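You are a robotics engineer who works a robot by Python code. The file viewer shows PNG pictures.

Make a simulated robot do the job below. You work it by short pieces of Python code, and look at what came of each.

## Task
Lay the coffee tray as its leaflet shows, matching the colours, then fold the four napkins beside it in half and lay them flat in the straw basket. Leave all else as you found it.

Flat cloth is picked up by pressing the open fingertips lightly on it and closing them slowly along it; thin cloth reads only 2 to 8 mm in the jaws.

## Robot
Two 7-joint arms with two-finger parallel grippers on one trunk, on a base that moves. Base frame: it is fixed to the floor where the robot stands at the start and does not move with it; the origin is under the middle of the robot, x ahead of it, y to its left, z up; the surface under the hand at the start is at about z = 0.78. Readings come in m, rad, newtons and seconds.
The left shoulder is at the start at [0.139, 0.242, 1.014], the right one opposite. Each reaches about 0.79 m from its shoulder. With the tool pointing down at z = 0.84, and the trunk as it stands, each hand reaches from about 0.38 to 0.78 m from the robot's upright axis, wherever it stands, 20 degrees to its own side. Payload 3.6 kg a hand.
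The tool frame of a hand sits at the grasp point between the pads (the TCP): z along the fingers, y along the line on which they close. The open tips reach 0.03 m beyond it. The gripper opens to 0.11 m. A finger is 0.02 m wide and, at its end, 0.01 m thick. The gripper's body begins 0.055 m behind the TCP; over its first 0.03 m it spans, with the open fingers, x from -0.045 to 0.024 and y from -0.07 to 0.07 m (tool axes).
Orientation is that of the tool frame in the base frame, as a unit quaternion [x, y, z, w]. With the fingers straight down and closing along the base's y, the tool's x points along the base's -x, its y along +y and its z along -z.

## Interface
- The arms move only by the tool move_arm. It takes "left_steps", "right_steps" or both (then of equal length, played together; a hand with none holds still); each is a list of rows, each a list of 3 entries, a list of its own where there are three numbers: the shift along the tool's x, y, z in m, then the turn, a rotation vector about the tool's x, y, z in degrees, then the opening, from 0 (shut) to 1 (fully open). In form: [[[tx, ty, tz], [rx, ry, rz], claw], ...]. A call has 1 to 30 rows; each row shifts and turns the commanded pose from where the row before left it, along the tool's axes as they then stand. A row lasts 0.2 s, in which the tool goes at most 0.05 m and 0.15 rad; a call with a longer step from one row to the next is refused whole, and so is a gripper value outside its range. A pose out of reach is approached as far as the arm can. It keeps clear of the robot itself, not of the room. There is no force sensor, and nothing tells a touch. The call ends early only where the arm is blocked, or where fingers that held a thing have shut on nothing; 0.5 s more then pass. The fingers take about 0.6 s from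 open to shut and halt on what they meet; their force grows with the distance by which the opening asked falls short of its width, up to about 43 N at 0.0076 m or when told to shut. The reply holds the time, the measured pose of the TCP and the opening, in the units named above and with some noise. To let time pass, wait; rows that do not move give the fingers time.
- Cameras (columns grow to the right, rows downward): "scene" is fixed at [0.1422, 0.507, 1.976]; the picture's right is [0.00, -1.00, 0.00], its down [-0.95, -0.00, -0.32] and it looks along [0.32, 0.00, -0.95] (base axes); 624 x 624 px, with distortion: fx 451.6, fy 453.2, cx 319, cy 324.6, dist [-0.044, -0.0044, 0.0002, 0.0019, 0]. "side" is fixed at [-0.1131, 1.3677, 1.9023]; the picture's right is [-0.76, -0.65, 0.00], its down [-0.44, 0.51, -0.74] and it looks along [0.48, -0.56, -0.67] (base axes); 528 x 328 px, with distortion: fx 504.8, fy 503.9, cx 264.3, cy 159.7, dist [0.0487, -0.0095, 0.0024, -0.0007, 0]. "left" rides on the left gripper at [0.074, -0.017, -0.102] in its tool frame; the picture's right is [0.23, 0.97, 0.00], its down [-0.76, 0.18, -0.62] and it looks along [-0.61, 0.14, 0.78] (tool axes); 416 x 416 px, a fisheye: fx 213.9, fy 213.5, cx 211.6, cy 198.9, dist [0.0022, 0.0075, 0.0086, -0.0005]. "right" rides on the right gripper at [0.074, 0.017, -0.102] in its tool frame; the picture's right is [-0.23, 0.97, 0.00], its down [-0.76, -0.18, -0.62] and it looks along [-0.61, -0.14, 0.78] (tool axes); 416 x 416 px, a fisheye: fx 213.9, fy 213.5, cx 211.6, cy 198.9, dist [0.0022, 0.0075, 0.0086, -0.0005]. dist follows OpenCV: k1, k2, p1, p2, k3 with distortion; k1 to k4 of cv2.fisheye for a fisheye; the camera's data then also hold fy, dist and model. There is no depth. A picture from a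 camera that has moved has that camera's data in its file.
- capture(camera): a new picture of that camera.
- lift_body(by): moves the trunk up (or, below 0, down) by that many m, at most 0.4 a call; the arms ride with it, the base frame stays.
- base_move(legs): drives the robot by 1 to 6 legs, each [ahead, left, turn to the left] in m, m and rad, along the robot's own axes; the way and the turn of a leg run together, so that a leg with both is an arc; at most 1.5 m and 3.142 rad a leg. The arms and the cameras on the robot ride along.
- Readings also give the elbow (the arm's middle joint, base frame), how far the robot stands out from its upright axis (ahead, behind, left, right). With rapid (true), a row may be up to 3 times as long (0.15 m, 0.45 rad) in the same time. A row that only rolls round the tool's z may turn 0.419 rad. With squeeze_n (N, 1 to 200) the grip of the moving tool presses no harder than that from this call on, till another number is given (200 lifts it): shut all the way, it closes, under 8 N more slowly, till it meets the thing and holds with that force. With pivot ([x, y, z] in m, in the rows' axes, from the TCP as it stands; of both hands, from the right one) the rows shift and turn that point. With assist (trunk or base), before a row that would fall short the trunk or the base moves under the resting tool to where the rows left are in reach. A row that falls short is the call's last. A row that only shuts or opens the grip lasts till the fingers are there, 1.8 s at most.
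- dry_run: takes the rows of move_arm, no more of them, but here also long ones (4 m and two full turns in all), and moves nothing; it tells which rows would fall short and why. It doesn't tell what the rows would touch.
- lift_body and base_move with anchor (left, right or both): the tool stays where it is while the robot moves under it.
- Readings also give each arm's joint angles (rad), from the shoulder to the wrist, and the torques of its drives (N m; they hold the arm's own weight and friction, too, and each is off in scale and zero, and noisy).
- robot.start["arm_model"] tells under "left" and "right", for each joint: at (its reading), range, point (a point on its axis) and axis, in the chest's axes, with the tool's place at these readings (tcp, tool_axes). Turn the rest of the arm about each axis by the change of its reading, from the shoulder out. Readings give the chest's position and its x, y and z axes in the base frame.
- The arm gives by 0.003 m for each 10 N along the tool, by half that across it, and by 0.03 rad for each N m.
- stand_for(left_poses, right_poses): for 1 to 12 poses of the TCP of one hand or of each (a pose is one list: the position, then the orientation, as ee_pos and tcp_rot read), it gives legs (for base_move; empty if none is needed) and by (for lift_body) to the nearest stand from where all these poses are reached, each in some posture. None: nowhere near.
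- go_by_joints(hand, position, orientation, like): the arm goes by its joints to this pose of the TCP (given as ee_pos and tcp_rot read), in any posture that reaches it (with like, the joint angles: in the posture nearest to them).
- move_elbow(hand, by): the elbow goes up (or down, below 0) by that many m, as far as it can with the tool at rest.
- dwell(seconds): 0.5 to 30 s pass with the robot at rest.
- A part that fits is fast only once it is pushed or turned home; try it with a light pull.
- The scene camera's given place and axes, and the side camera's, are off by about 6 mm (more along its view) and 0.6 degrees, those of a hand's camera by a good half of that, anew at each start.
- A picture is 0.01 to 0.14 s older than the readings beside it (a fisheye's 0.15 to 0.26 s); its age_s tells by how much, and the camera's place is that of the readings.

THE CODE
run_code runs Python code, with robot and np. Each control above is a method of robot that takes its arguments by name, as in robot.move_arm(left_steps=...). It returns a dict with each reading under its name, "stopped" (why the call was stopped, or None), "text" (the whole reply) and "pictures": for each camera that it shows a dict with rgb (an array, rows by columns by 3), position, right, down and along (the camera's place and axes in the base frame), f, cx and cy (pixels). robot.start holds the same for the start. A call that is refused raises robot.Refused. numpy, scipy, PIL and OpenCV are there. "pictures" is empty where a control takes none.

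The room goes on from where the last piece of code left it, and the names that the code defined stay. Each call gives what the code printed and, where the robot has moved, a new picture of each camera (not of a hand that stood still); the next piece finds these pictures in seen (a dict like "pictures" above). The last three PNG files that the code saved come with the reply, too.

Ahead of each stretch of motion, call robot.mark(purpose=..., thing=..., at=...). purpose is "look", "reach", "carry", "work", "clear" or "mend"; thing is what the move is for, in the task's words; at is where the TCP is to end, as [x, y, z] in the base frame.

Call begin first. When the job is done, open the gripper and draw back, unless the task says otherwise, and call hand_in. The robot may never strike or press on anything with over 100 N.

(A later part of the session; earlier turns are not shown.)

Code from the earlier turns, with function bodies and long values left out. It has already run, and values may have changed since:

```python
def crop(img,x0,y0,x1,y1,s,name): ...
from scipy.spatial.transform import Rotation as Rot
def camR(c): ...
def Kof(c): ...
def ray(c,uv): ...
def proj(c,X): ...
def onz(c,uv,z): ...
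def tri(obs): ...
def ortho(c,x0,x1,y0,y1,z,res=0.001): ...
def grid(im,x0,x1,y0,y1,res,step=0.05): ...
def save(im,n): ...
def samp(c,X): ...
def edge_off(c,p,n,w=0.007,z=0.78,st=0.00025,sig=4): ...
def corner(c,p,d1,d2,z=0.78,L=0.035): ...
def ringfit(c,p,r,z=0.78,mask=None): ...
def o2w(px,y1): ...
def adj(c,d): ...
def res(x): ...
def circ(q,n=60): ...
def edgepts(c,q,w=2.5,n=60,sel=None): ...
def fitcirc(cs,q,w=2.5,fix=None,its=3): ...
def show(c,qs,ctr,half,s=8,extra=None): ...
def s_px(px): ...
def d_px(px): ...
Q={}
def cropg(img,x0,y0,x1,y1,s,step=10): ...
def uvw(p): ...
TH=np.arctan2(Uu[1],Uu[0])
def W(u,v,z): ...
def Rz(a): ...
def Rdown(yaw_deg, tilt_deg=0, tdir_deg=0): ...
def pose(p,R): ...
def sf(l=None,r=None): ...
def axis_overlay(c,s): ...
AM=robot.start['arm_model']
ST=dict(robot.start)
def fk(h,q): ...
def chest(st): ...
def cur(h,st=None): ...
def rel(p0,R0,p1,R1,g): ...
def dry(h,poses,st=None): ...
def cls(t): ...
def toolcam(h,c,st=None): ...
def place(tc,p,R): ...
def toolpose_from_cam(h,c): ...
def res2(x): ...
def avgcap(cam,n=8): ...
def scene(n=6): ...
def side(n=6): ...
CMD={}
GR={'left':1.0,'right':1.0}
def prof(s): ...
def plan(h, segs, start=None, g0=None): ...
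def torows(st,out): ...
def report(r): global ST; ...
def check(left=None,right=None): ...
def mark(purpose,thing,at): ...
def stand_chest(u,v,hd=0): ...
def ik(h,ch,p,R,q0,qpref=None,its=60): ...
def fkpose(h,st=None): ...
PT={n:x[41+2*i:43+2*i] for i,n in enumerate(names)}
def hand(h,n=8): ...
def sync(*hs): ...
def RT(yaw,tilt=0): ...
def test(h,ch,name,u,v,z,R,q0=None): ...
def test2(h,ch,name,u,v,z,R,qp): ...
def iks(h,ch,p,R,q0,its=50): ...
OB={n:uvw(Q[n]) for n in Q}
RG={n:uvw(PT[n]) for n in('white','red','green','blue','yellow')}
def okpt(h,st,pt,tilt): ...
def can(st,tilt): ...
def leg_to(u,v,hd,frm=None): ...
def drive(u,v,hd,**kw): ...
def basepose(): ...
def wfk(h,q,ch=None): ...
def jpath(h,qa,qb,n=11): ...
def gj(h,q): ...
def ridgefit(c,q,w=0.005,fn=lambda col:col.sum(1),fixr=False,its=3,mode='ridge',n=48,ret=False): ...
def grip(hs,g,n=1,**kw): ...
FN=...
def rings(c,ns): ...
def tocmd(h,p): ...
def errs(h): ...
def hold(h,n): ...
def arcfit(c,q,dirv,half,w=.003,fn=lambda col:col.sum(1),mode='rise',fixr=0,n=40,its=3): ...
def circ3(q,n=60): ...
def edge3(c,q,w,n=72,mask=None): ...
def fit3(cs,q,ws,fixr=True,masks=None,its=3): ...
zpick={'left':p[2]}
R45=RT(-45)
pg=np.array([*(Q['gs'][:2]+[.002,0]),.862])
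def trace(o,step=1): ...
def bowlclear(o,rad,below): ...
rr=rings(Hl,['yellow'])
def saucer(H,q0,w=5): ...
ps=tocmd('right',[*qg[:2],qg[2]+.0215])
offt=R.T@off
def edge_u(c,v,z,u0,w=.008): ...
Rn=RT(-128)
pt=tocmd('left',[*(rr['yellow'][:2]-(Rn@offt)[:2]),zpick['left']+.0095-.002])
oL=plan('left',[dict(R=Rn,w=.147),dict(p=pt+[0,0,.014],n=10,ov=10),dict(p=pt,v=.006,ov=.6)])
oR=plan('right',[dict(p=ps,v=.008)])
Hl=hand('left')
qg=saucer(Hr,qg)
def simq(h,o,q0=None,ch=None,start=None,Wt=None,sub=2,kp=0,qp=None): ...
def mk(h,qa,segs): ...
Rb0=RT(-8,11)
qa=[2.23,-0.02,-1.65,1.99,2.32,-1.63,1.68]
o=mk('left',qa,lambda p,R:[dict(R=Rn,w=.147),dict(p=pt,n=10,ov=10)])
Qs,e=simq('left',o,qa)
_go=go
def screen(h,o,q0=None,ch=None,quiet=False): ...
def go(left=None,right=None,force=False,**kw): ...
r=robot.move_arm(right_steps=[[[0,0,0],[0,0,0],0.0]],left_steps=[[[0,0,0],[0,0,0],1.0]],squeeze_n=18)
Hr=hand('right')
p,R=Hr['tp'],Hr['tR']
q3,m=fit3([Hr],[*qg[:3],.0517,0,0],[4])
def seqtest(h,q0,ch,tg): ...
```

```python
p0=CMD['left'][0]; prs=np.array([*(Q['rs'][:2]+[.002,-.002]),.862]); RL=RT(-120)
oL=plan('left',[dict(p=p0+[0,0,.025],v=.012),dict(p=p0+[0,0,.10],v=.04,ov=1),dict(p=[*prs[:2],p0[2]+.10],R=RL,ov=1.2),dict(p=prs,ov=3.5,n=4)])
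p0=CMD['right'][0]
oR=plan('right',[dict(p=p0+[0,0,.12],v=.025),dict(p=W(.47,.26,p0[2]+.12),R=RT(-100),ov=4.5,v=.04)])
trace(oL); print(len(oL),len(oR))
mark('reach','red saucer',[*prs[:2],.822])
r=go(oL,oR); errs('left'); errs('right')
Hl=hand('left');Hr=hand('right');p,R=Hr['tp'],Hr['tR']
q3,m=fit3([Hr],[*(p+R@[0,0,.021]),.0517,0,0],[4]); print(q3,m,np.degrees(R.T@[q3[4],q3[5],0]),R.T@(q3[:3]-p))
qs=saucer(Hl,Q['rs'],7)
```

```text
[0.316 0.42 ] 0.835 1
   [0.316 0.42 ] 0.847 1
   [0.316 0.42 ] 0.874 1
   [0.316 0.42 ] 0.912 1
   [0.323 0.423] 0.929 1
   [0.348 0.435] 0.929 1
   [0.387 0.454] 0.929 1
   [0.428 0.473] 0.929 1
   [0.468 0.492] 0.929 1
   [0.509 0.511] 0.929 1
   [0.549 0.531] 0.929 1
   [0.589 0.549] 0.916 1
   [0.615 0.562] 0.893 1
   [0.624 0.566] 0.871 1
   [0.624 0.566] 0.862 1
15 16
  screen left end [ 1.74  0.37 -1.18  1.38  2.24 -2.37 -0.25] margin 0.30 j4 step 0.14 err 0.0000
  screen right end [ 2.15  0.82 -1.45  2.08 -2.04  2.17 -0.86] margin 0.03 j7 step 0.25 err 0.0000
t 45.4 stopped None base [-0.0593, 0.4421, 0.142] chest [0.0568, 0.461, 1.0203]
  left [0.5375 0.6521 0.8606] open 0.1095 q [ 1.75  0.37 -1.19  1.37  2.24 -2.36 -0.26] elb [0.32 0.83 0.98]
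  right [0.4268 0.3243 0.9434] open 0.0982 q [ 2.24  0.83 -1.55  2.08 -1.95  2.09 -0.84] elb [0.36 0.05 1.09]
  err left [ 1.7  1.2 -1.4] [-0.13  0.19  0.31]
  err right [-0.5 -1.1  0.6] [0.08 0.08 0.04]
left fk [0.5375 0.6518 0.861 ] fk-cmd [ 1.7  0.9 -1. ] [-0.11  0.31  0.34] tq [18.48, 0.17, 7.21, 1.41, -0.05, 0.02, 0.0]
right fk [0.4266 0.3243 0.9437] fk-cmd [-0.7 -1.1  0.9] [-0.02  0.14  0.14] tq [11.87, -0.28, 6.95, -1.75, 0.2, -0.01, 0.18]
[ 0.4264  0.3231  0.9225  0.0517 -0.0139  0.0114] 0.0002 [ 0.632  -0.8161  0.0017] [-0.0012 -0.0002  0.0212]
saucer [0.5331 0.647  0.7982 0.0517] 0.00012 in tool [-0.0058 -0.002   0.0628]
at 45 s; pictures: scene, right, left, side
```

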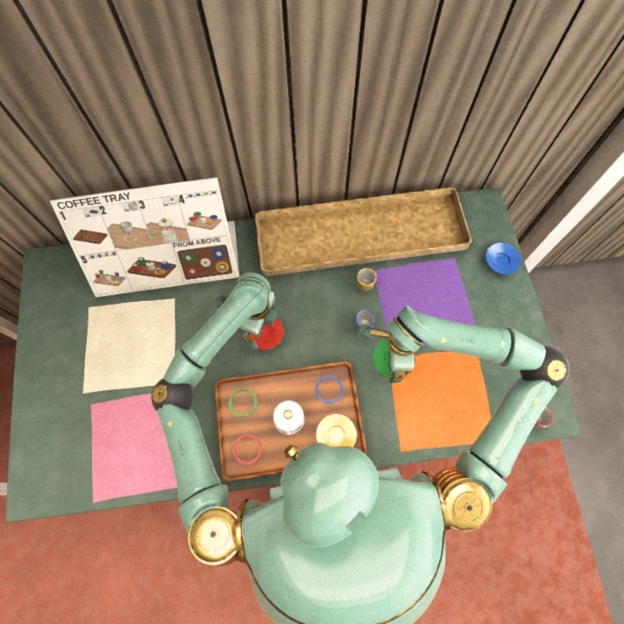

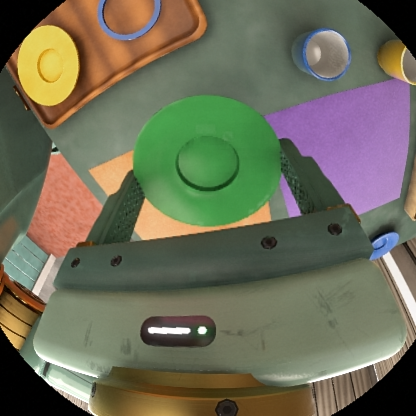

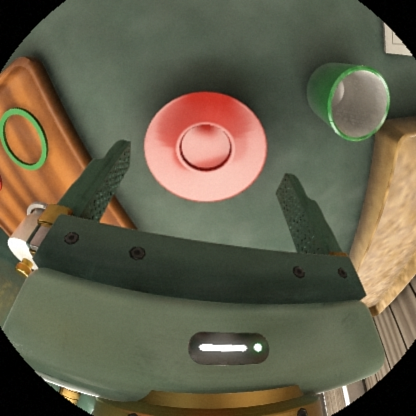

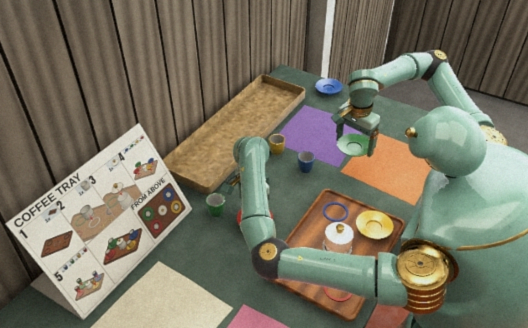

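```python
def pick_saucer(h,qs,thing):
    ps=tocmd(h,[*qs[:2],qs[2]+.0212])
    o=plan(h,[dict(p=ps+[0,0,.024],n=2.5),dict(p=ps,v=.01,ov=.7)])
    go(**{h:o}); H=hand(h); q=saucer(H,qs,4); t=H['tR'].T@(q[:3]-H['tp'])
    if abs(t[0])>.003 or abs(t[1])>.003 or t[2]>.025: raise Exception('off centre')
    grip([h],0,squeeze_n=18); zpick[h]=fkpose(h)[0][2]; errs(h)
    return inhand(h)
def inhand(h,H=None):
    H=H or hand(h); p,R=H['tp'],H['tR']
    q3,m=fit3([H],[*(p+R@[0,0,.0213]),.0517,0,0],[4]); print('in hand',q3,m,'tilt',np.degrees(R.T@[q3[4],q3[5],0]),R.T@(q3[:3]-p)); return q3,R.T@(q3[:3]-p)
pick_saucer('left',qs,'red saucer')
```

```text
screen left end [ 1.65  0.37 -1.17  1.42  2.11 -2.3  -0.29] margin 0.51 j6 step 0.03 err 0.0000
t 47.0 stopped None base [-0.0593, 0.4421, 0.142] chest [0.0571, 0.4613, 1.0195]
  left [0.5329 0.6469 0.8189] open 0.1095 q [ 1.64  0.36 -1.15  1.41  2.12 -2.32 -0.28] elb [0.32 0.83 0.94]
  right [0.4269 0.3242 0.9435] open 0.0982 q [ 2.25  0.83 -1.55  2.08 -1.95  2.09 -0.84] elb [0.36 0.05 1.09]
  err left [ 1.5  0.8 -1.5] [-0.13  0.19  0.31]
saucer [0.5339 0.6478 0.7979 0.0517] 0.00018 in tool [0.0011 0.0009 0.0218]
t 48.1 stopped None base [-0.0593, 0.4421, 0.142] chest [0.0568, 0.4612, 1.0196]
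  left [0.5329 0.6469 0.8194] open 0.0984 q [ 1.64  0.36 -1.15  1.41  2.11 -2.32 -0.29] elb [0.32 0.83 0.94]
  right [0.4267 0.3243 0.9436] open 0.0982 q [ 2.25  0.83 -1.55  2.08 -1.95  2.09 -0.84] elb [0.36 0.05 1.09]
left fk [0.5328 0.6469 0.82  ] fk-cmd [ 1.4  0.8 -0.4] [-0.11  0.02  0.28] tq [17.74, -0.15, 6.77, 1.08, -0.35, 0.06, -0.06]
in hand [0.5336 0.6475 0.7994 0.0517 0.0123 0.0034] 0.00011 tilt [ 0.44    0.5839 -0.0006] [0.0009 0.0005 0.0206]
at 48 s; pictures: scene, left, side
```

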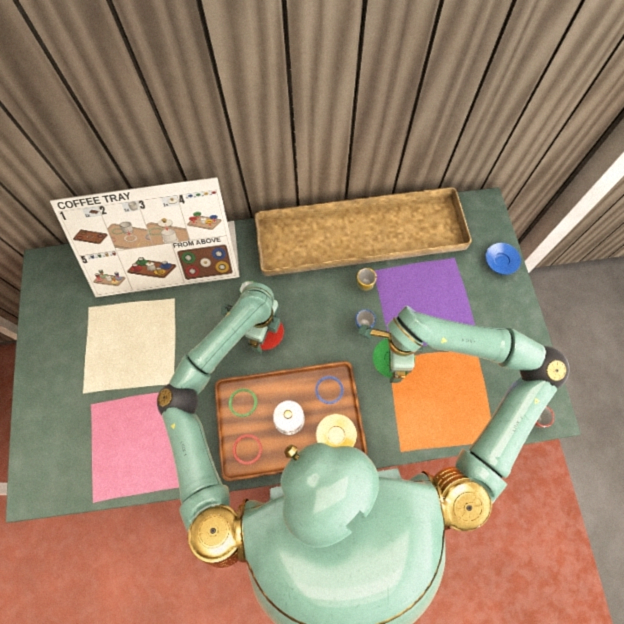

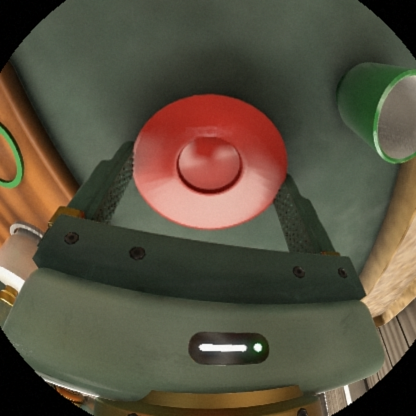

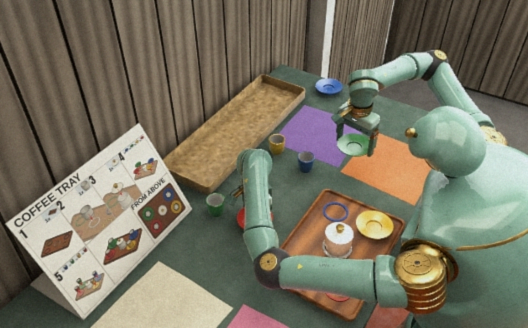

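```python
def leg_to(u,v,hd):
    b=basepose(); a=TH+np.radians(b[2]); t=W(u-b[0],v-b[1],0); th=np.radians(hd-b[2])
    d=Rz(-a-th/2)@t/np.sinc(th/2/np.pi); return [float(d[0]),float(d[1]),float(th)]
mark('carry','red saucer and green saucer',[*PT['red'],.83])
go(left=plan('left',[dict(p=CMD['left'][0]+[0,0,.09],v=.03)]))
print(leg_to(.01,.30,30))
r=drive(.01,.30,30)
Hl=hand('left');Hr=hand('right')
qL,oL_=inhand('left',Hl); qR,oR_=inhand('right',Hr)
for h in CMD: print(h,uvw(CMD[h][0]),CMD[h][0][2],np.degrees(np.arctan2(-CMD[h][1][1,0],-CMD[h][1][0,0])-TH))
```

```text
screen left end [ 1.87  0.37 -1.22  1.37  2.4  -2.43 -0.18] margin 0.43 j6 step 0.08 err 0.0000
t 49.7 stopped None base [-0.0593, 0.4421, 0.142] chest [0.0572, 0.4612, 1.0195]
  left [0.5329 0.6474 0.9088] open 0.0984 q [ 1.88  0.37 -1.23  1.37  2.39 -2.41 -0.19] elb [0.33 0.83 1.01]
  right [0.4269 0.3242 0.9434] open 0.0982 q [ 2.25  0.83 -1.55  2.08 -1.95  2.09 -0.84] elb [0.36 0.05 1.09]
  err left [ 1.5  1.3 -1.6] [-0.06  0.09  0.31]
[-0.030301422317506252, -0.14732006082387297, 0.5268640813715435]
t 51.4 stopped None base [-0.0338, 0.2954, 0.67] chest [0.0621, 0.3726, 1.0196]
  left [0.3794 0.7739 0.9091] open 0.0984 q [ 1.88  0.37 -1.23  1.36  2.39 -2.41 -0.19] elb [0.11 0.83 1.01]
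  right [0.4507 0.4412 0.9435] open 0.0982 q [ 2.25  0.83 -1.55  2.08 -1.95  2.09 -0.84] elb [0.53 0.17 1.09]
base in table frame [ 0.01    0.2984 30.1319]
in hand [ 0.3797  0.774   0.8886  0.0517  0.0004 -0.0022] 0.00018 tilt [-0.1294  0.0004  0.0001] [0.0007 0.0006 0.0212]
in hand [ 0.4501  0.4399  0.9228  0.0517 -0.0129 -0.0059] 0.00014 tilt [ 0.0605 -0.8126  0.0021] [-0.001  -0.0005  0.0208]
left [0.4873 0.7101] 0.9098417394877714 -89.45166035526145
right [0.5093 0.3711] 0.9436365069143169 -69.59668941453681
at 51 s; pictures: scene, right, left, side
```

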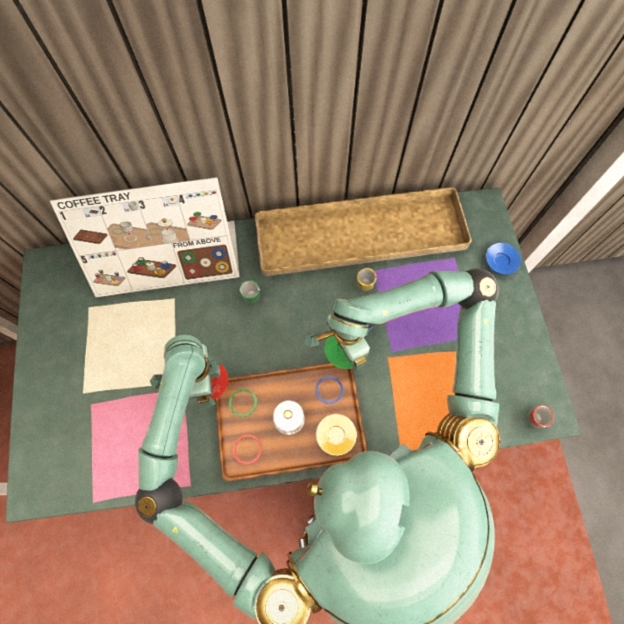

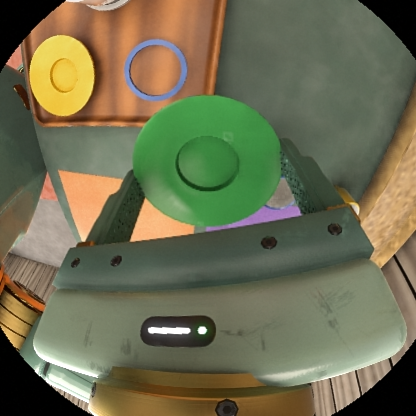

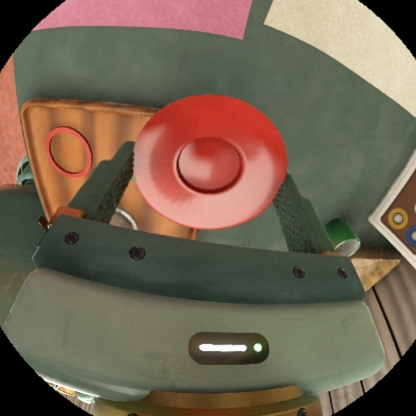

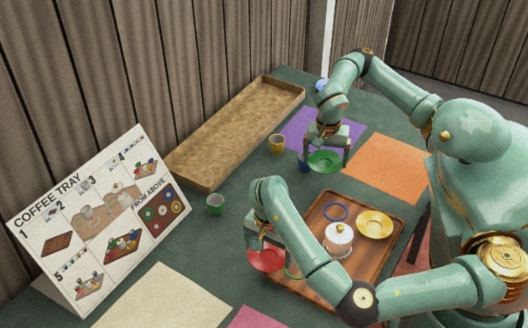

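```python
RL=RT(-38)
hov=W(RG['red'][0]+.045,RG['red'][1]+.003,zpick['left']+.0095+.045)
oL=plan('left',[dict(p=hov,R=RL,v=.035)])
print(bowlclear(oL,.052,.042))
mark('carry','red saucer',[*PT['red'],.83])
r=go(oL); errs('left')
Hl=hand('left'); qL,offL=inhand('left',Hl)
def ringarc(H,n,half=70):
    d=PT[n]-H['tp'][:2]; d=d/np.linalg.norm(d)+H['tR'][:2,0]
    q,m=arcfit(H,[*PT[n],.7917,.034],d,half,w=.009,fn=FN[n],mode='ridge'); print(n,'free r',np.round((q[:2]-PT[n])*1000,1),round(q[3],4),m)
    q[3]=.034; q,m=arcfit(H,q,d,half,w=.007,fn=FN[n],mode='ridge',fixr=30); print(n,'fixed r',np.round((q[:2]-PT[n])*1000,1),m); return q
qr=ringarc(Hl,'red',95); rings(Hl,['yellow'][:0])
save(show(Hl,[qr],qr[:3],100,5,circ3(qL)),'a.png')
```

```text
0.029664097074997835
  screen left end [ 1.99  0.65 -1.49  2.04  2.37 -2.03  0.89] margin 0.46 j5 step 0.15 err 0.0000
t 53.6 stopped None base [-0.0338, 0.2954, 0.67] chest [0.062, 0.3729, 1.0198]
  left [0.2655 0.6983 0.8742] open 0.0984 q [ 2.    0.64 -1.5   2.04  2.37 -2.03  0.89] elb [0.03 0.87 1.04]
  right [0.4506 0.4413 0.9434] open 0.0982 q [ 2.24  0.83 -1.55  2.08 -1.95  2.09 -0.84] elb [0.53 0.17 1.09]
  err left [ 0.7  0.4 -0.3] [0.09 0.33 0.23]
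left fk [0.265  0.6977 0.874 ] fk-cmd [ 0.1 -0.1 -0.5] [0.09 0.34 0.28] tq [15.31, 0.31, 7.83, -0.99, 0.13, -0.07, -0.04]
in hand [ 0.2644  0.6987  0.854   0.0517 -0.0065  0.0034] 0.00019 tilt [ 0.419  -0.0099  0.0025] [0.0009 0.0006 0.02  ]
red free r [ 1.7 -5. ] 0.034 5e-05
red fixed r [ 1.7 -5. ] 5e-05
at 54 s; pictures: scene, left, side, a.png
```

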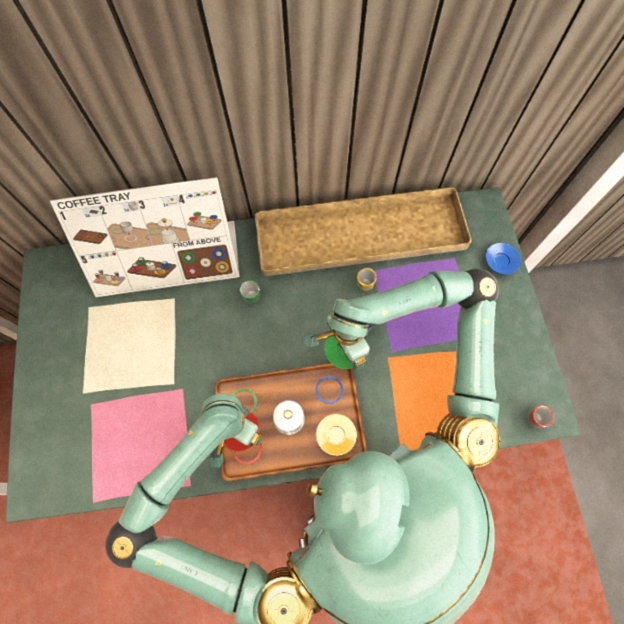

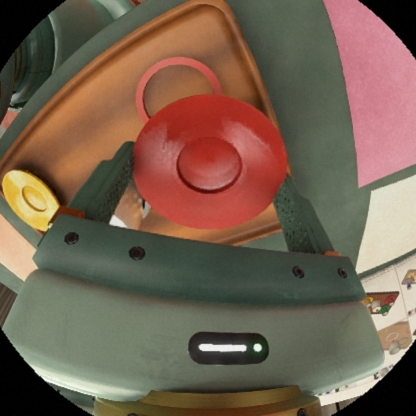

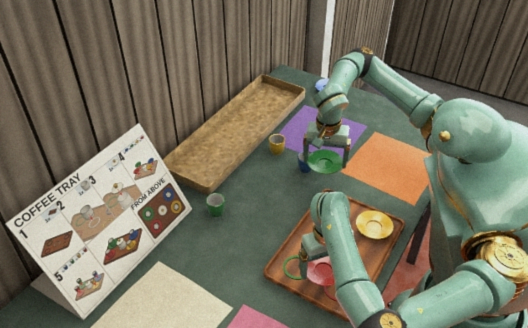

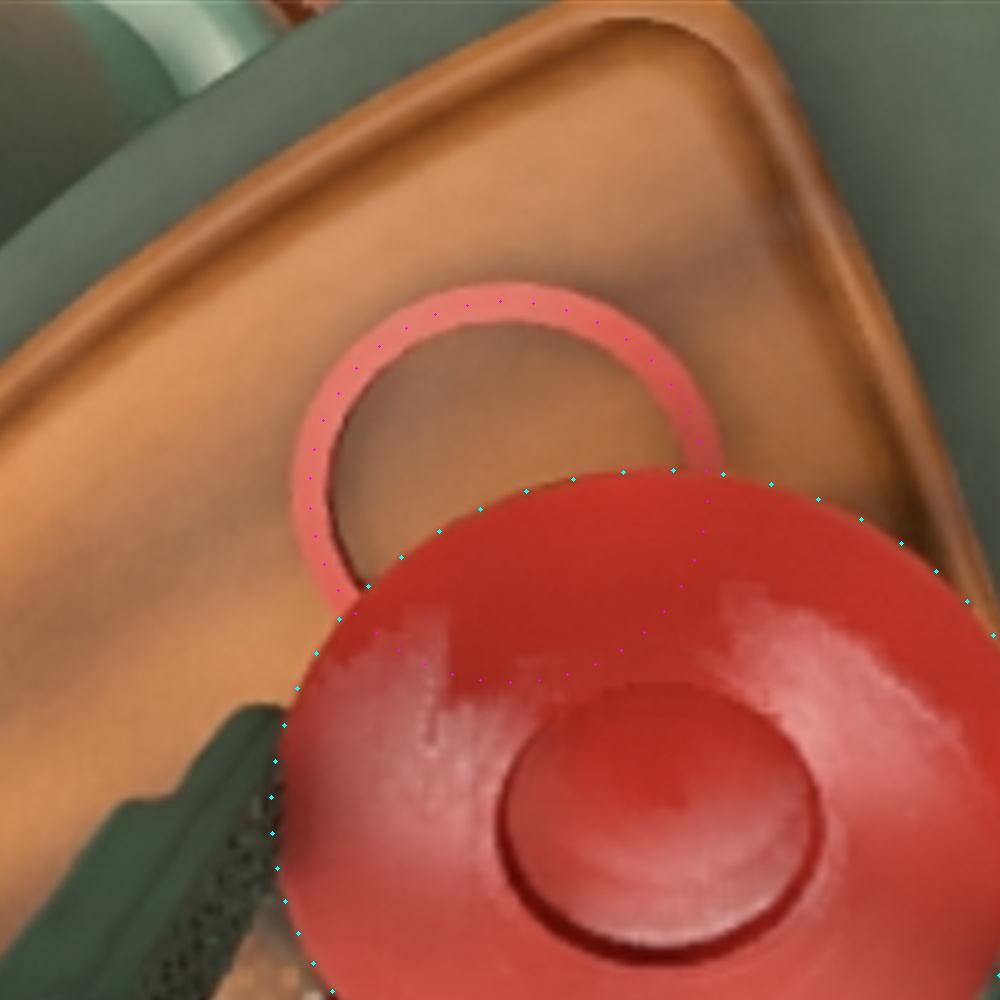

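```python
def seat_saucer(h,qr,off,dz=0):
    R=fkpose(h)[1]; pt=tocmd(h,[*(qr[:2]-(R@off)[:2]),zpick[h]+.0095-.002+dz])
    o=plan(h,[dict(p=pt+[0,0,.014],n=4),dict(p=pt,v=.006,ov=.6)]); errs(h)
    go(**{h:o}); errs(h); q,_=inhand(h); print('off ring',q[:2]-qr[:2],'rise',fkpose(h)[0][2]-zpick[h])
seat_saucer('left',qr,offL)
```

```text
left fk [0.265  0.6977 0.874 ] fk-cmd [ 0.1 -0.1 -0.5] [0.09 0.34 0.28] tq [15.31, 0.31, 7.83, -0.99, 0.13, -0.07, -0.04]
  screen left end [ 1.89  0.73 -1.53  2.23  2.21 -1.96  0.96] margin 0.28 j4 step 0.07 err 0.0000
t 55.3 stopped None base [-0.0338, 0.2954, 0.67] chest [0.0617, 0.3729, 1.0199]
  left [0.2233 0.6831 0.8289] open 0.0984 q [ 1.9   0.73 -1.53  2.23  2.22 -1.95  0.95] elb [0.01 0.88 1.01]
  right [0.4504 0.4413 0.9437] open 0.0982 q [ 2.24  0.83 -1.55  2.08 -1.95  2.09 -0.84] elb [0.53 0.17 1.09]
  err left [0.4 0.6 0.8] [-0.19  0.17  0.12]
left fk [0.2228 0.6823 0.8292] fk-cmd [-0.1 -0.2  1.2] [-0.1   0.14  0.05] tq [12.15, -0.8, 5.76, 0.05, 0.22, 0.18, 0.06]
in hand [ 0.2223  0.6831  0.8089  0.0517 -0.0124 -0.0071] 0.00011 tilt [ 0.4163 -0.7024  0.0025] [0.0008 0.0005 0.0203]
off ring [-0.0002 -0.0003] rise 0.009165525353083237
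at 55 s; pictures: scene, left, side
```

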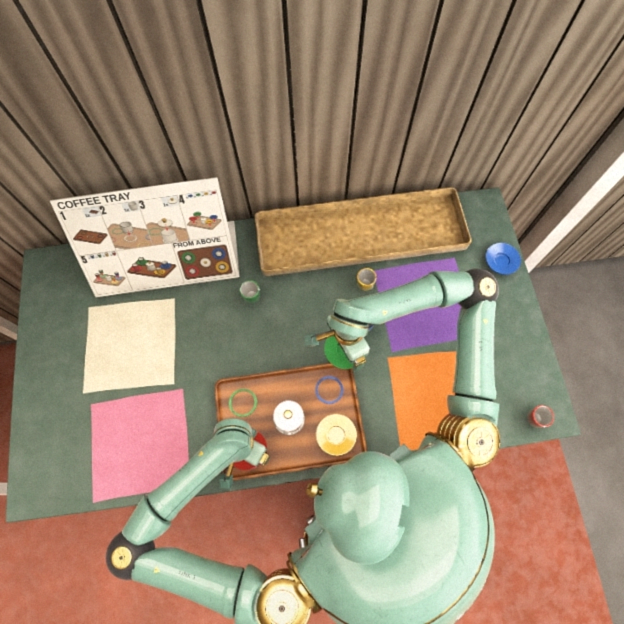

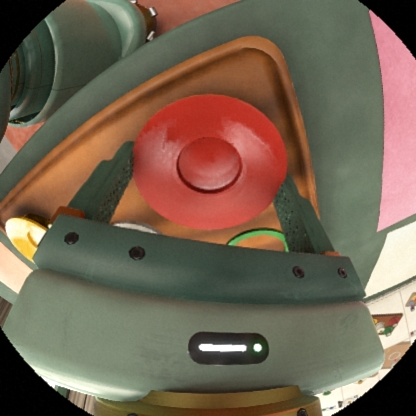

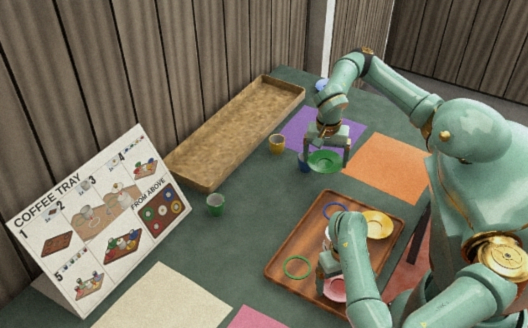

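```python
mark('clear','red saucer',W(.31,.85,.94))
grip(['left'],1)
p0=CMD['left'][0]
oL=plan('left',[dict(p=p0+[0,0,.025],v=.012),dict(p=p0+[0,0,.11],v=.04,ov=1),dict(p=W(.31,.85,p0[2]+.11),ov=2.5)])
hov=np.array([*PT['green'],zpick['right']+.0095+.038])-R45[:,0]*.046+W(.006,0,0)
oR=hold('right',2)+plan('right',[dict(p=[*hov[:2],.9436],R=R45,v=.04),dict(p=hov,v=.025,ov=3.5)])
print(bowlclear(oR,.052,.042),len(oL),len(oR),min(np.linalg.norm(a[0]-b[0]) for a,b in zip(oL+oL[-1:]*9,oR)))
mark('carry','green saucer',[*PT['green'],.832])
r=go(oL,oR); errs('right')
Hr=hand('right'); qR,offR=inhand('right',Hr); qr=ringarc(Hr,'green',95)
save(show(Hr,[qr],qr[:3],100,5,circ3(qR)),'a.png')
```

```text
t 56.7 stopped None base [-0.0338, 0.2954, 0.67] chest [0.0618, 0.373, 1.0198]
  left [0.2237 0.6821 0.828 ] open 0.1099 q [ 1.9   0.72 -1.54  2.23  2.22 -1.95  0.96] elb [0.01 0.88 1.01]
  right [0.4505 0.4414 0.9435] open 0.0982 q [ 2.24  0.83 -1.55  2.08 -1.95  2.09 -0.84] elb [0.53 0.17 1.09]
0.02347711666577728 10 12 0.2936519839347938
  screen left end [ 2.09  1.05 -1.43  1.79  2.58 -2.32  0.43] margin 0.25 j5 step 0.13 err 0.0000
  screen right end [ 2.07  0.04 -1.64  1.32 -2.    1.88 -1.17] margin 0.43 j4 step 0.14 err 0.0000
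t 59.4 stopped None base [-0.0338, 0.2954, 0.67] chest [0.0617, 0.3732, 1.0198]
  left [0.1831 0.8856 0.9381] open 0.1099 q [ 2.1   1.05 -1.44  1.8   2.58 -2.32  0.44] elb [-0.1   0.88  1.05]
  right [0.3831 0.6796 0.8698] open 0.0982 q [ 2.08  0.04 -1.66  1.31 -1.98  1.87 -1.16] elb [0.46 0.4  1.06]
  err left [-0.3 -0.4  0. ] [-0.08  0.14  0.12]
  err right [ 0.3  0.9 -0.8] [-0.04 -0.11 -0.28]
right fk [0.382  0.6794 0.8704] fk-cmd [-0.8  0.6 -0.1] [-0.07  0.02 -0.2 ] tq [15.48, 2.39, 7.08, -1.13, 0.12, -0.07, 0.24]
in hand [ 0.3824  0.6784  0.8496  0.0517 -0.0063 -0.0097] 0.00012 tilt [-0.0437 -0.6632  0.0008] [-0.0009 -0.0005  0.0208]
green free r [0.8 0.5] 0.0345 4e-05
green fixed r [0.2 0.9] 0.00017
at 59 s; pictures: scene, right, left, side, a.png
```

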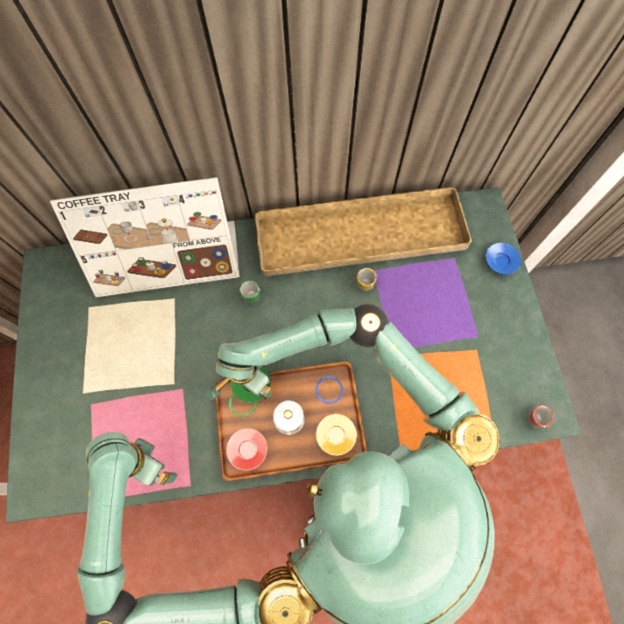

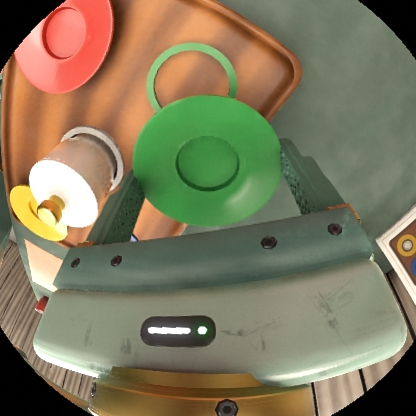

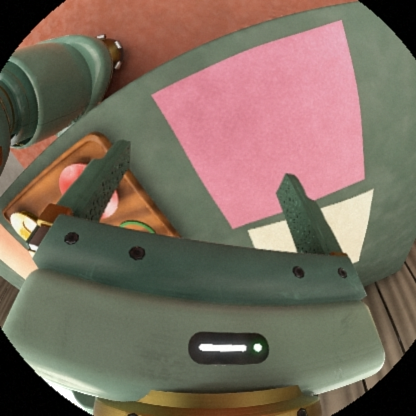

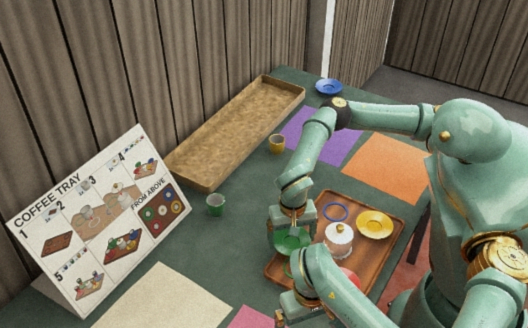

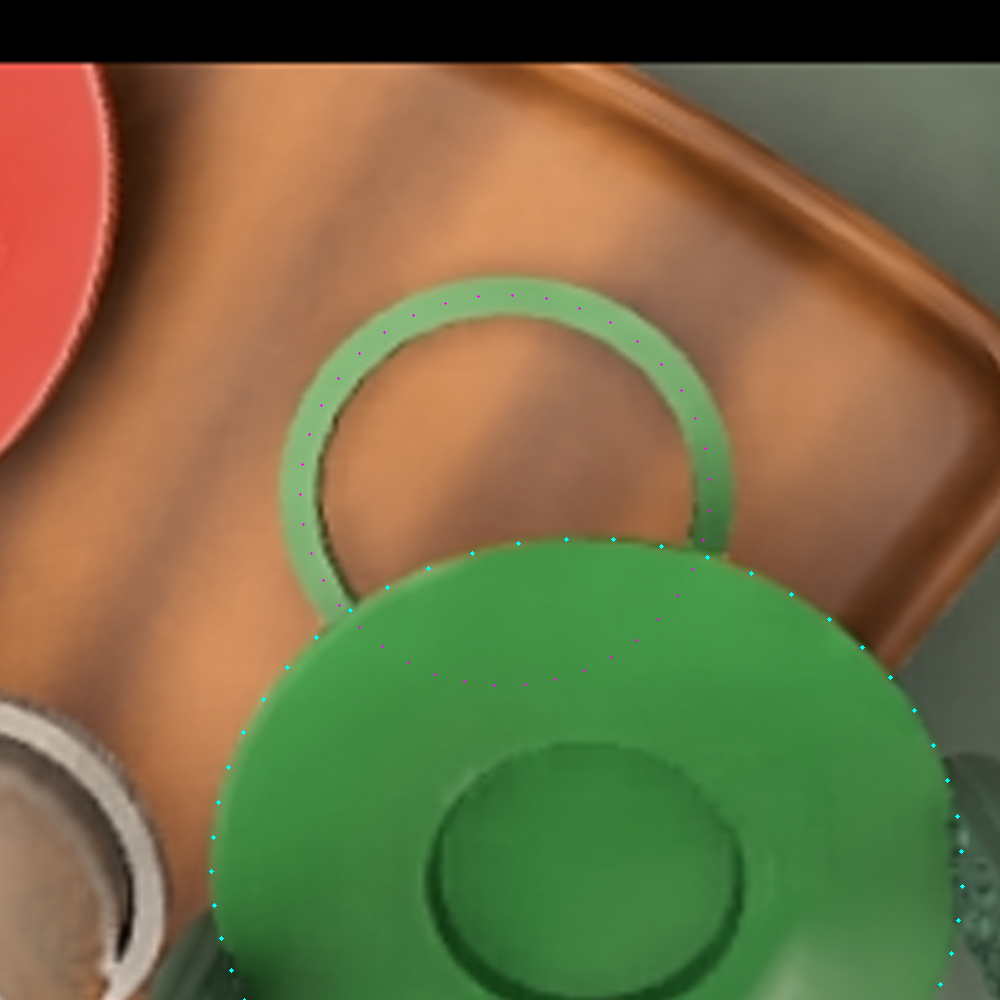

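```python
seat_saucer('right',qr+[.0003,0,0,0],offR)
```

```text
right fk [0.382  0.6794 0.8704] fk-cmd [-0.8  0.6 -0.1] [-0.07  0.02 -0.2 ] tq [15.48, 2.39, 7.08, -1.13, 0.12, -0.07, 0.24]
  screen right end [ 2.   -0.09 -1.67  1.23 -2.01  1.81 -1.08] margin 0.31 j2 step 0.05 err 0.0000
t 61.3 stopped None base [-0.0338, 0.2954, 0.67] chest [0.0613, 0.3729, 1.0199]
  left [0.1832 0.8854 0.9378] open 0.1099 q [ 2.09  1.05 -1.44  1.79  2.58 -2.32  0.44] elb [-0.1   0.88  1.05]
  right [0.3413 0.707  0.8332] open 0.0982 q [ 2.01 -0.09 -1.68  1.23 -2.01  1.8  -1.08] elb [0.43 0.43 1.04]
  err right [0.5 0.5 2.5] [ 0.33 -0.11 -0.28]
right fk [0.3412 0.707  0.8336] fk-cmd [0.3 0.5 2.9] [ 0.29 -0.15 -0.28] tq [13.23, 1.02, 4.93, -0.86, 0.28, 0.05, 0.19]
in hand [ 0.3415  0.7062  0.8132  0.0517  0.01   -0.0034] 0.0001 tilt [-0.576   0.1911  0.0005] [-0.0008 -0.0005  0.0204]
off ring [0.0011 0.    ] rise 0.010566334510444086
at 61 s; pictures: scene, right, side
```

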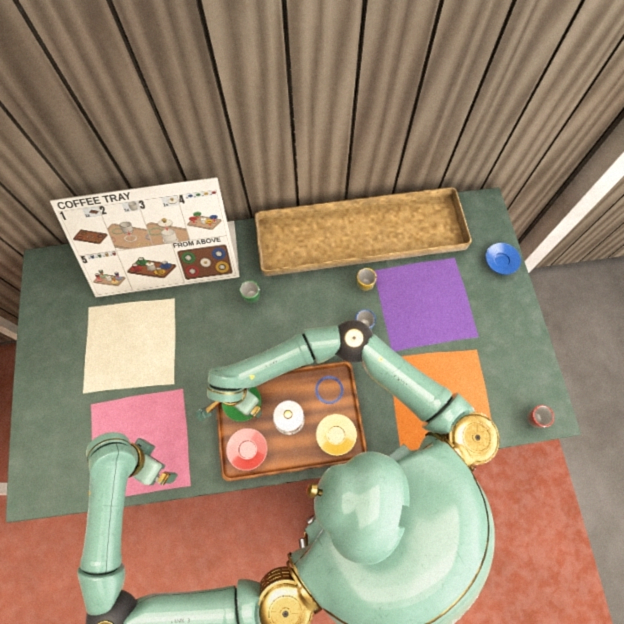

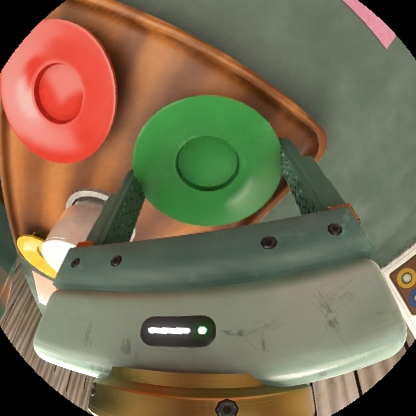

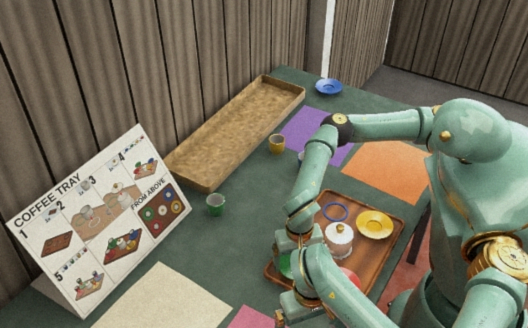

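```python
Hr=hand('right'); q,m=fit3([Hr],[*PT['red'],.812,.0517,0,0],[6]); print('red in right cam',q,m)
mark('clear','green saucer',CMD['right'][0]+[0,0,.1])
grip(['right'],1)
inhand('right')
p0=CMD['right'][0]; pbs=np.array([*(Q['bs'][:2]+[.002,-.001]),.864]); RB=RT(-100)
oR=plan('right',[dict(p=p0+[0,0,.025],v=.012),dict(p=p0+[0,0,.10],v=.04,ov=1),dict(p=[*pbs[:2],p0[2]+.10],R=RB,v=.049,ov=1.8),dict(p=pbs,ov=4.5,n=5)])
trace(oR,2); print(len(oR),bowlclear(oR,.07,.03))
mark('reach','blue saucer',[*pbs[:2],.823])
r=go(right=oR); errs('right')
Hr=hand('right'); qs=saucer(Hr,Q['bs'],8)
save(show(Hr,[qs],qs[:3],100,5),'a.png')
```

```text
red in right cam [ 0.2205  0.6862  0.8114  0.0517 -0.0056 -0.0106] 0.00016
t 61.9 stopped None base [-0.0338, 0.2954, 0.67] chest [0.0615, 0.3731, 1.0197]
  left [0.1833 0.8856 0.9379] open 0.1099 q [ 2.09  1.05 -1.44  1.79  2.58 -2.32  0.44] elb [-0.1   0.88  1.05]
  right [0.3413 0.707  0.8302] open 0.1099 q [ 2.01 -0.09 -1.68  1.23 -2.01  1.8  -1.07] elb [0.43 0.43 1.04]
in hand [ 0.3417  0.7066  0.8141  0.0517  0.0118 -0.004 ] 9e-05 tilt [-0.6784  0.2251  0.0003] [-0.001   0.0001  0.0171]
   [0.44 0.65] 0.837 1
   [0.44 0.65] 0.878 1
   [0.442 0.644] 0.931 1
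   [0.454 0.613] 0.931 1
   [0.479 0.547] 0.931 1
   [0.513 0.461] 0.931 1
   [0.547 0.371] 0.931 1
   [0.581 0.282] 0.931 1
   [0.616 0.193] 0.931 1
   [0.65  0.104] 0.931 1
   [0.684 0.015] 0.931 1
   [ 0.716 -0.068] 0.931 1
   [ 0.738 -0.124] 0.924 1
   [ 0.746 -0.146] 0.887 1
   [ 0.747 -0.148] 0.864 1
29 0.023026438627591544
  screen right end [ 2.26  1.4  -1.86  0.69 -2.24  2.02 -2.27] margin 0.26 j5 step 0.19 err 0.0000
t 68.0 stopped None base [-0.0338, 0.2954, 0.67] chest [0.0617, 0.3728, 1.0199]
  left [0.1835 0.8853 0.938 ] open 0.1099 q [ 2.09  1.05 -1.44  1.79  2.58 -2.32  0.44] elb [-0.1   0.88  1.05]
  right [ 0.7609 -0.0375  0.8635] open 0.1099 q [ 2.23  1.4  -1.83  0.69 -2.26  2.03 -2.28] elb [0.48 0.01 1.03]
  err right [ 0.1  0.8 -0.5] [0.   0.16 0.2 ]
right fk [ 0.7606 -0.0379  0.8637] fk-cmd [-0.2  0.4 -0.3] [0.02 0.21 0.2 ] tq [7.44, -4.58, 4.8, 0.45, 0.09, -0.03, 0.29]
saucer [ 0.7587 -0.0385  0.799   0.0517] 7e-05 in tool [-0.0006 -0.0017  0.0648]
at 68 s; pictures: scene, right, side, a.png
```

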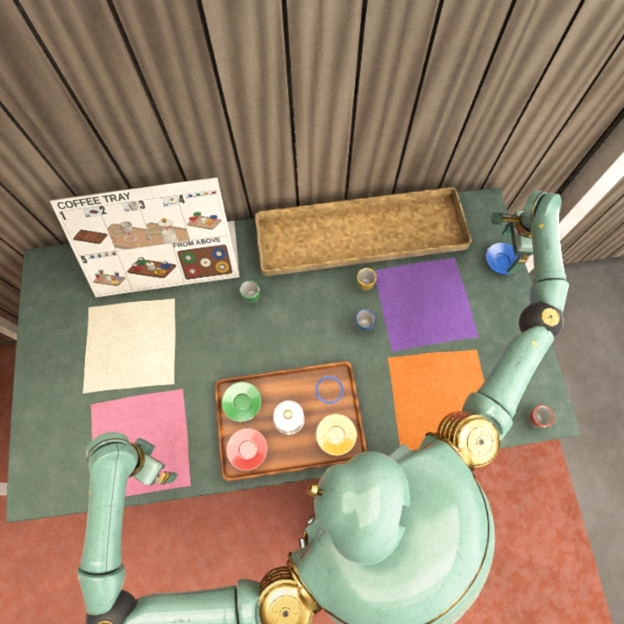

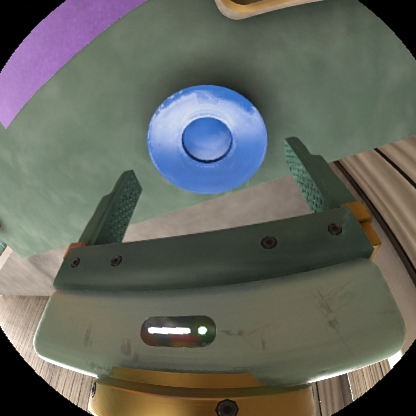

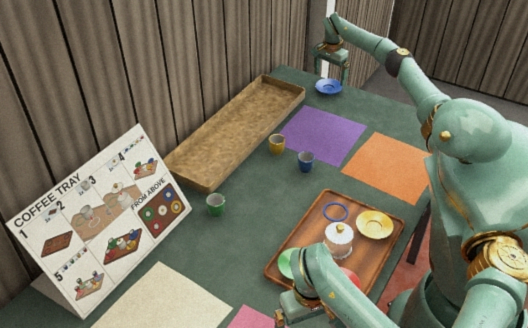

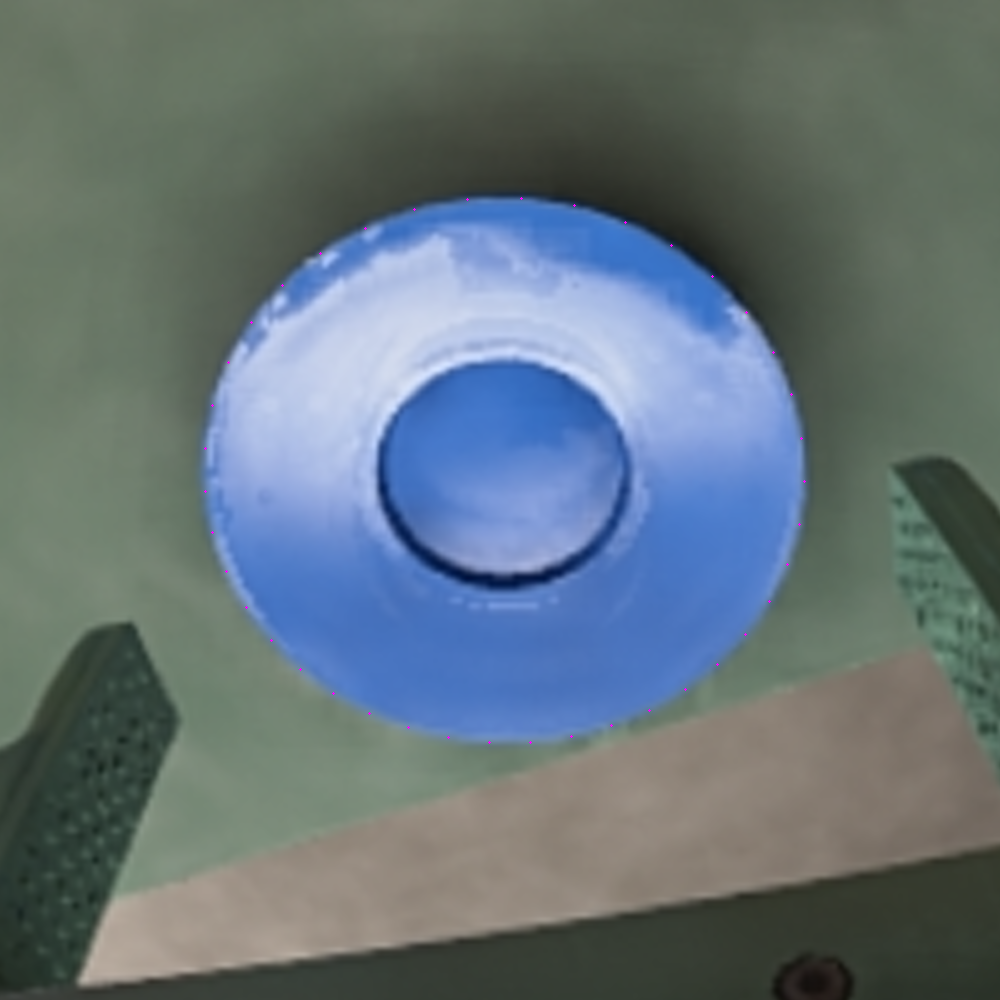

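```python
S3=scene();D3=side()
for n in('green','red','yellow'):
    q,m=fitcirc([S3],[*PT[n],.81,.0516],w=2,fix={2:.81}); print(n,np.round((q[:2]-PT[n])*1000,1),q[3],m)
q,m=fit3([S3,D3],[*PT['yellow'],.81,.0516,0,0],[2,2],fixr=False); print('yellow',q,m)
q,m=fit3([S3,D3],[*PT['white'],.848,.0378,0,0],[1.5,1.5],fixr=False); print('lid',q,m,q[:2]-PT['white'])
qR,offR=pick_saucer('right',qs,'blue saucer')
```

```text
green [-0.6  1.2] 0.051560023026209705 0.0003082473252303611
red [-1.1 -1.5] 0.05189532384282392 0.00015342621217993152
yellow [1.3 1.3] 0.05163971488665417 0.00013577583555268724
yellow [ 0.256   0.4612  0.8111  0.0516 -0.001  -0.0048] 0.00023
lid [ 0.2976  0.5809  0.8509  0.0377 -0.0003 -0.0044] 0.00028 [-0.0001 -0.0019]
  screen right end [ 2.09  1.43 -1.83  0.73 -2.09  1.86 -2.17] margin 0.62 j5 step 0.04 err 0.0000
t 69.5 stopped None base [-0.0338, 0.2954, 0.67] chest [0.0617, 0.3728, 1.0199]
  left [0.1835 0.8853 0.9379] open 0.1099 q [ 2.09  1.05 -1.44  1.79  2.58 -2.32  0.44] elb [-0.1   0.88  1.05]
  right [ 0.7592 -0.0376  0.8203] open 0.1099 q [ 2.08  1.43 -1.81  0.72 -2.09  1.87 -2.18] elb [0.47 0.   1.02]
  err right [ 0.3  1.2 -0.1] [0.08 0.24 0.2 ]
saucer [ 0.7588 -0.0369  0.8008  0.0517] 0.00011 in tool [ 0.0005 -0.0003  0.0203]
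t 70.5 stopped None base [-0.0338, 0.2954, 0.67] chest [0.0618, 0.3728, 1.0199]
  left [0.1836 0.8853 0.9379] open 0.1099 q [ 2.09  1.05 -1.44  1.79  2.58 -2.32  0.44] elb [-0.1   0.88  1.05]
  right [ 0.7589 -0.0384  0.8204] open 0.0984 q [ 2.08  1.44 -1.81  0.74 -2.09  1.86 -2.17] elb [ 0.47 -0.    1.02]
right fk [ 0.7586 -0.0381  0.8206] fk-cmd [-0.3  0.8  0.2] [ 0.03 -0.    0.24] tq [6.53, -2.52, 4.76, -0.94, 0.14, 0.08, 0.21]
in hand [ 0.758  -0.0373  0.8023  0.0517 -0.0033 -0.0097] 0.0001 tilt [-0.5583 -0.1727 -0.0003] [ 0.0007 -0.0006  0.0183]
at 71 s; pictures: scene, right, side
```

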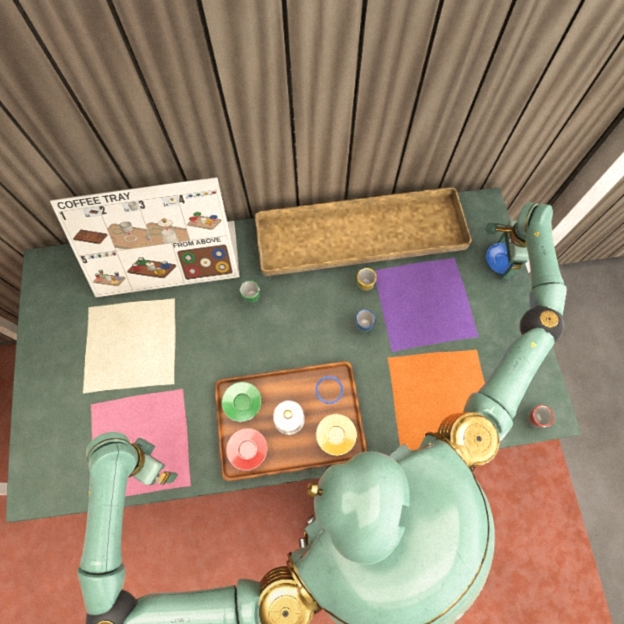

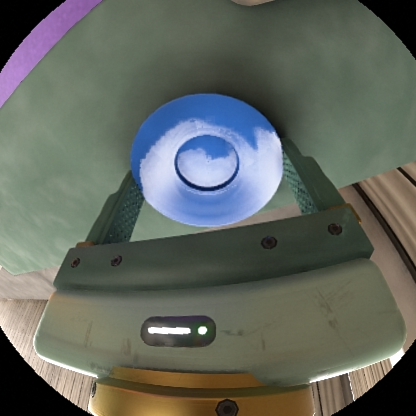

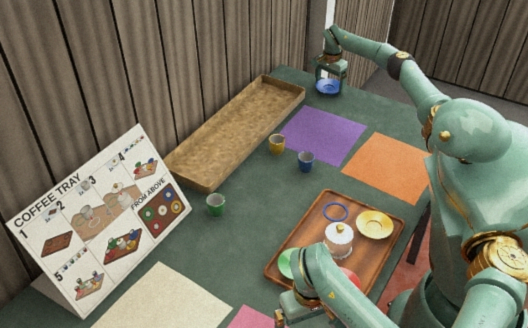

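```python
p0=CMD['right'][0]
hov=np.array([*PT['blue'],zpick['right']+.0105+.038])-R45[:,0]*.047
oR=plan('right',[dict(p=p0+[0,0,.085],v=.028),dict(p=[*hov[:2],p0[2]+.085],R=R45,v=.045,ov=2.5),dict(p=hov,v=.02,ov=3.5,n=4)])
trace(oR,2)
mark('carry','blue saucer',[*PT['blue'],.831])
r=go(right=oR); errs('right')
Hr=hand('right'); qR,offR=inhand('right',Hr); qr=ringarc(Hr,'blue',100)
save(show(Hr,[qr],qr[:3],100,5,circ3(qR)),'a.png')
```

```text
[ 0.745 -0.148] 0.83 0
   [ 0.745 -0.147] 0.884 0
   [ 0.733 -0.124] 0.905 0
   [ 0.702 -0.064] 0.905 0
   [0.662 0.014] 0.905 0
   [0.623 0.091] 0.905 0
   [0.583 0.169] 0.905 0
   [0.543 0.247] 0.905 0
   [0.504 0.322] 0.905 0
   [0.479 0.372] 0.899 0
   [0.473 0.385] 0.874 0
  screen right end [ 2.19  0.77 -1.71  2.23 -1.95  1.8  -0.96] margin 0.25 j4 step 0.21 err 0.0000
t 75.2 stopped None base [-0.0338, 0.2954, 0.67] chest [0.0616, 0.3726, 1.0204]
  left [0.1835 0.8855 0.9378] open 0.1099 q [ 2.09  1.05 -1.44  1.79  2.58 -2.32  0.44] elb [-0.1   0.88  1.05]
  right [0.4115 0.4498 0.8694] open 0.0984 q [ 2.17  0.77 -1.7   2.23 -1.96  1.82 -0.96] elb [0.53 0.19 1.07]
  err right [-0.2  0.4  0.3] [-0.04 -0.11  0.04]
right fk [0.4111 0.4494 0.8698] fk-cmd [-0.6  0.   0.7] [-0.03 -0.04  0.09] tq [11.45, 0.7, 6.44, -0.83, 0.17, -0.08, 0.25]
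in hand [ 0.4102  0.4493  0.8513  0.0517  0.0052 -0.0027] 0.00013 tilt [-0.3292  0.0519  0.0003] [ 0.0006 -0.0006  0.0185]
blue free r [1.  0.9] 0.0341 4e-05
blue fixed r [0.8 1. ] 7e-05
at 75 s; pictures: scene, right, side, a.png
```

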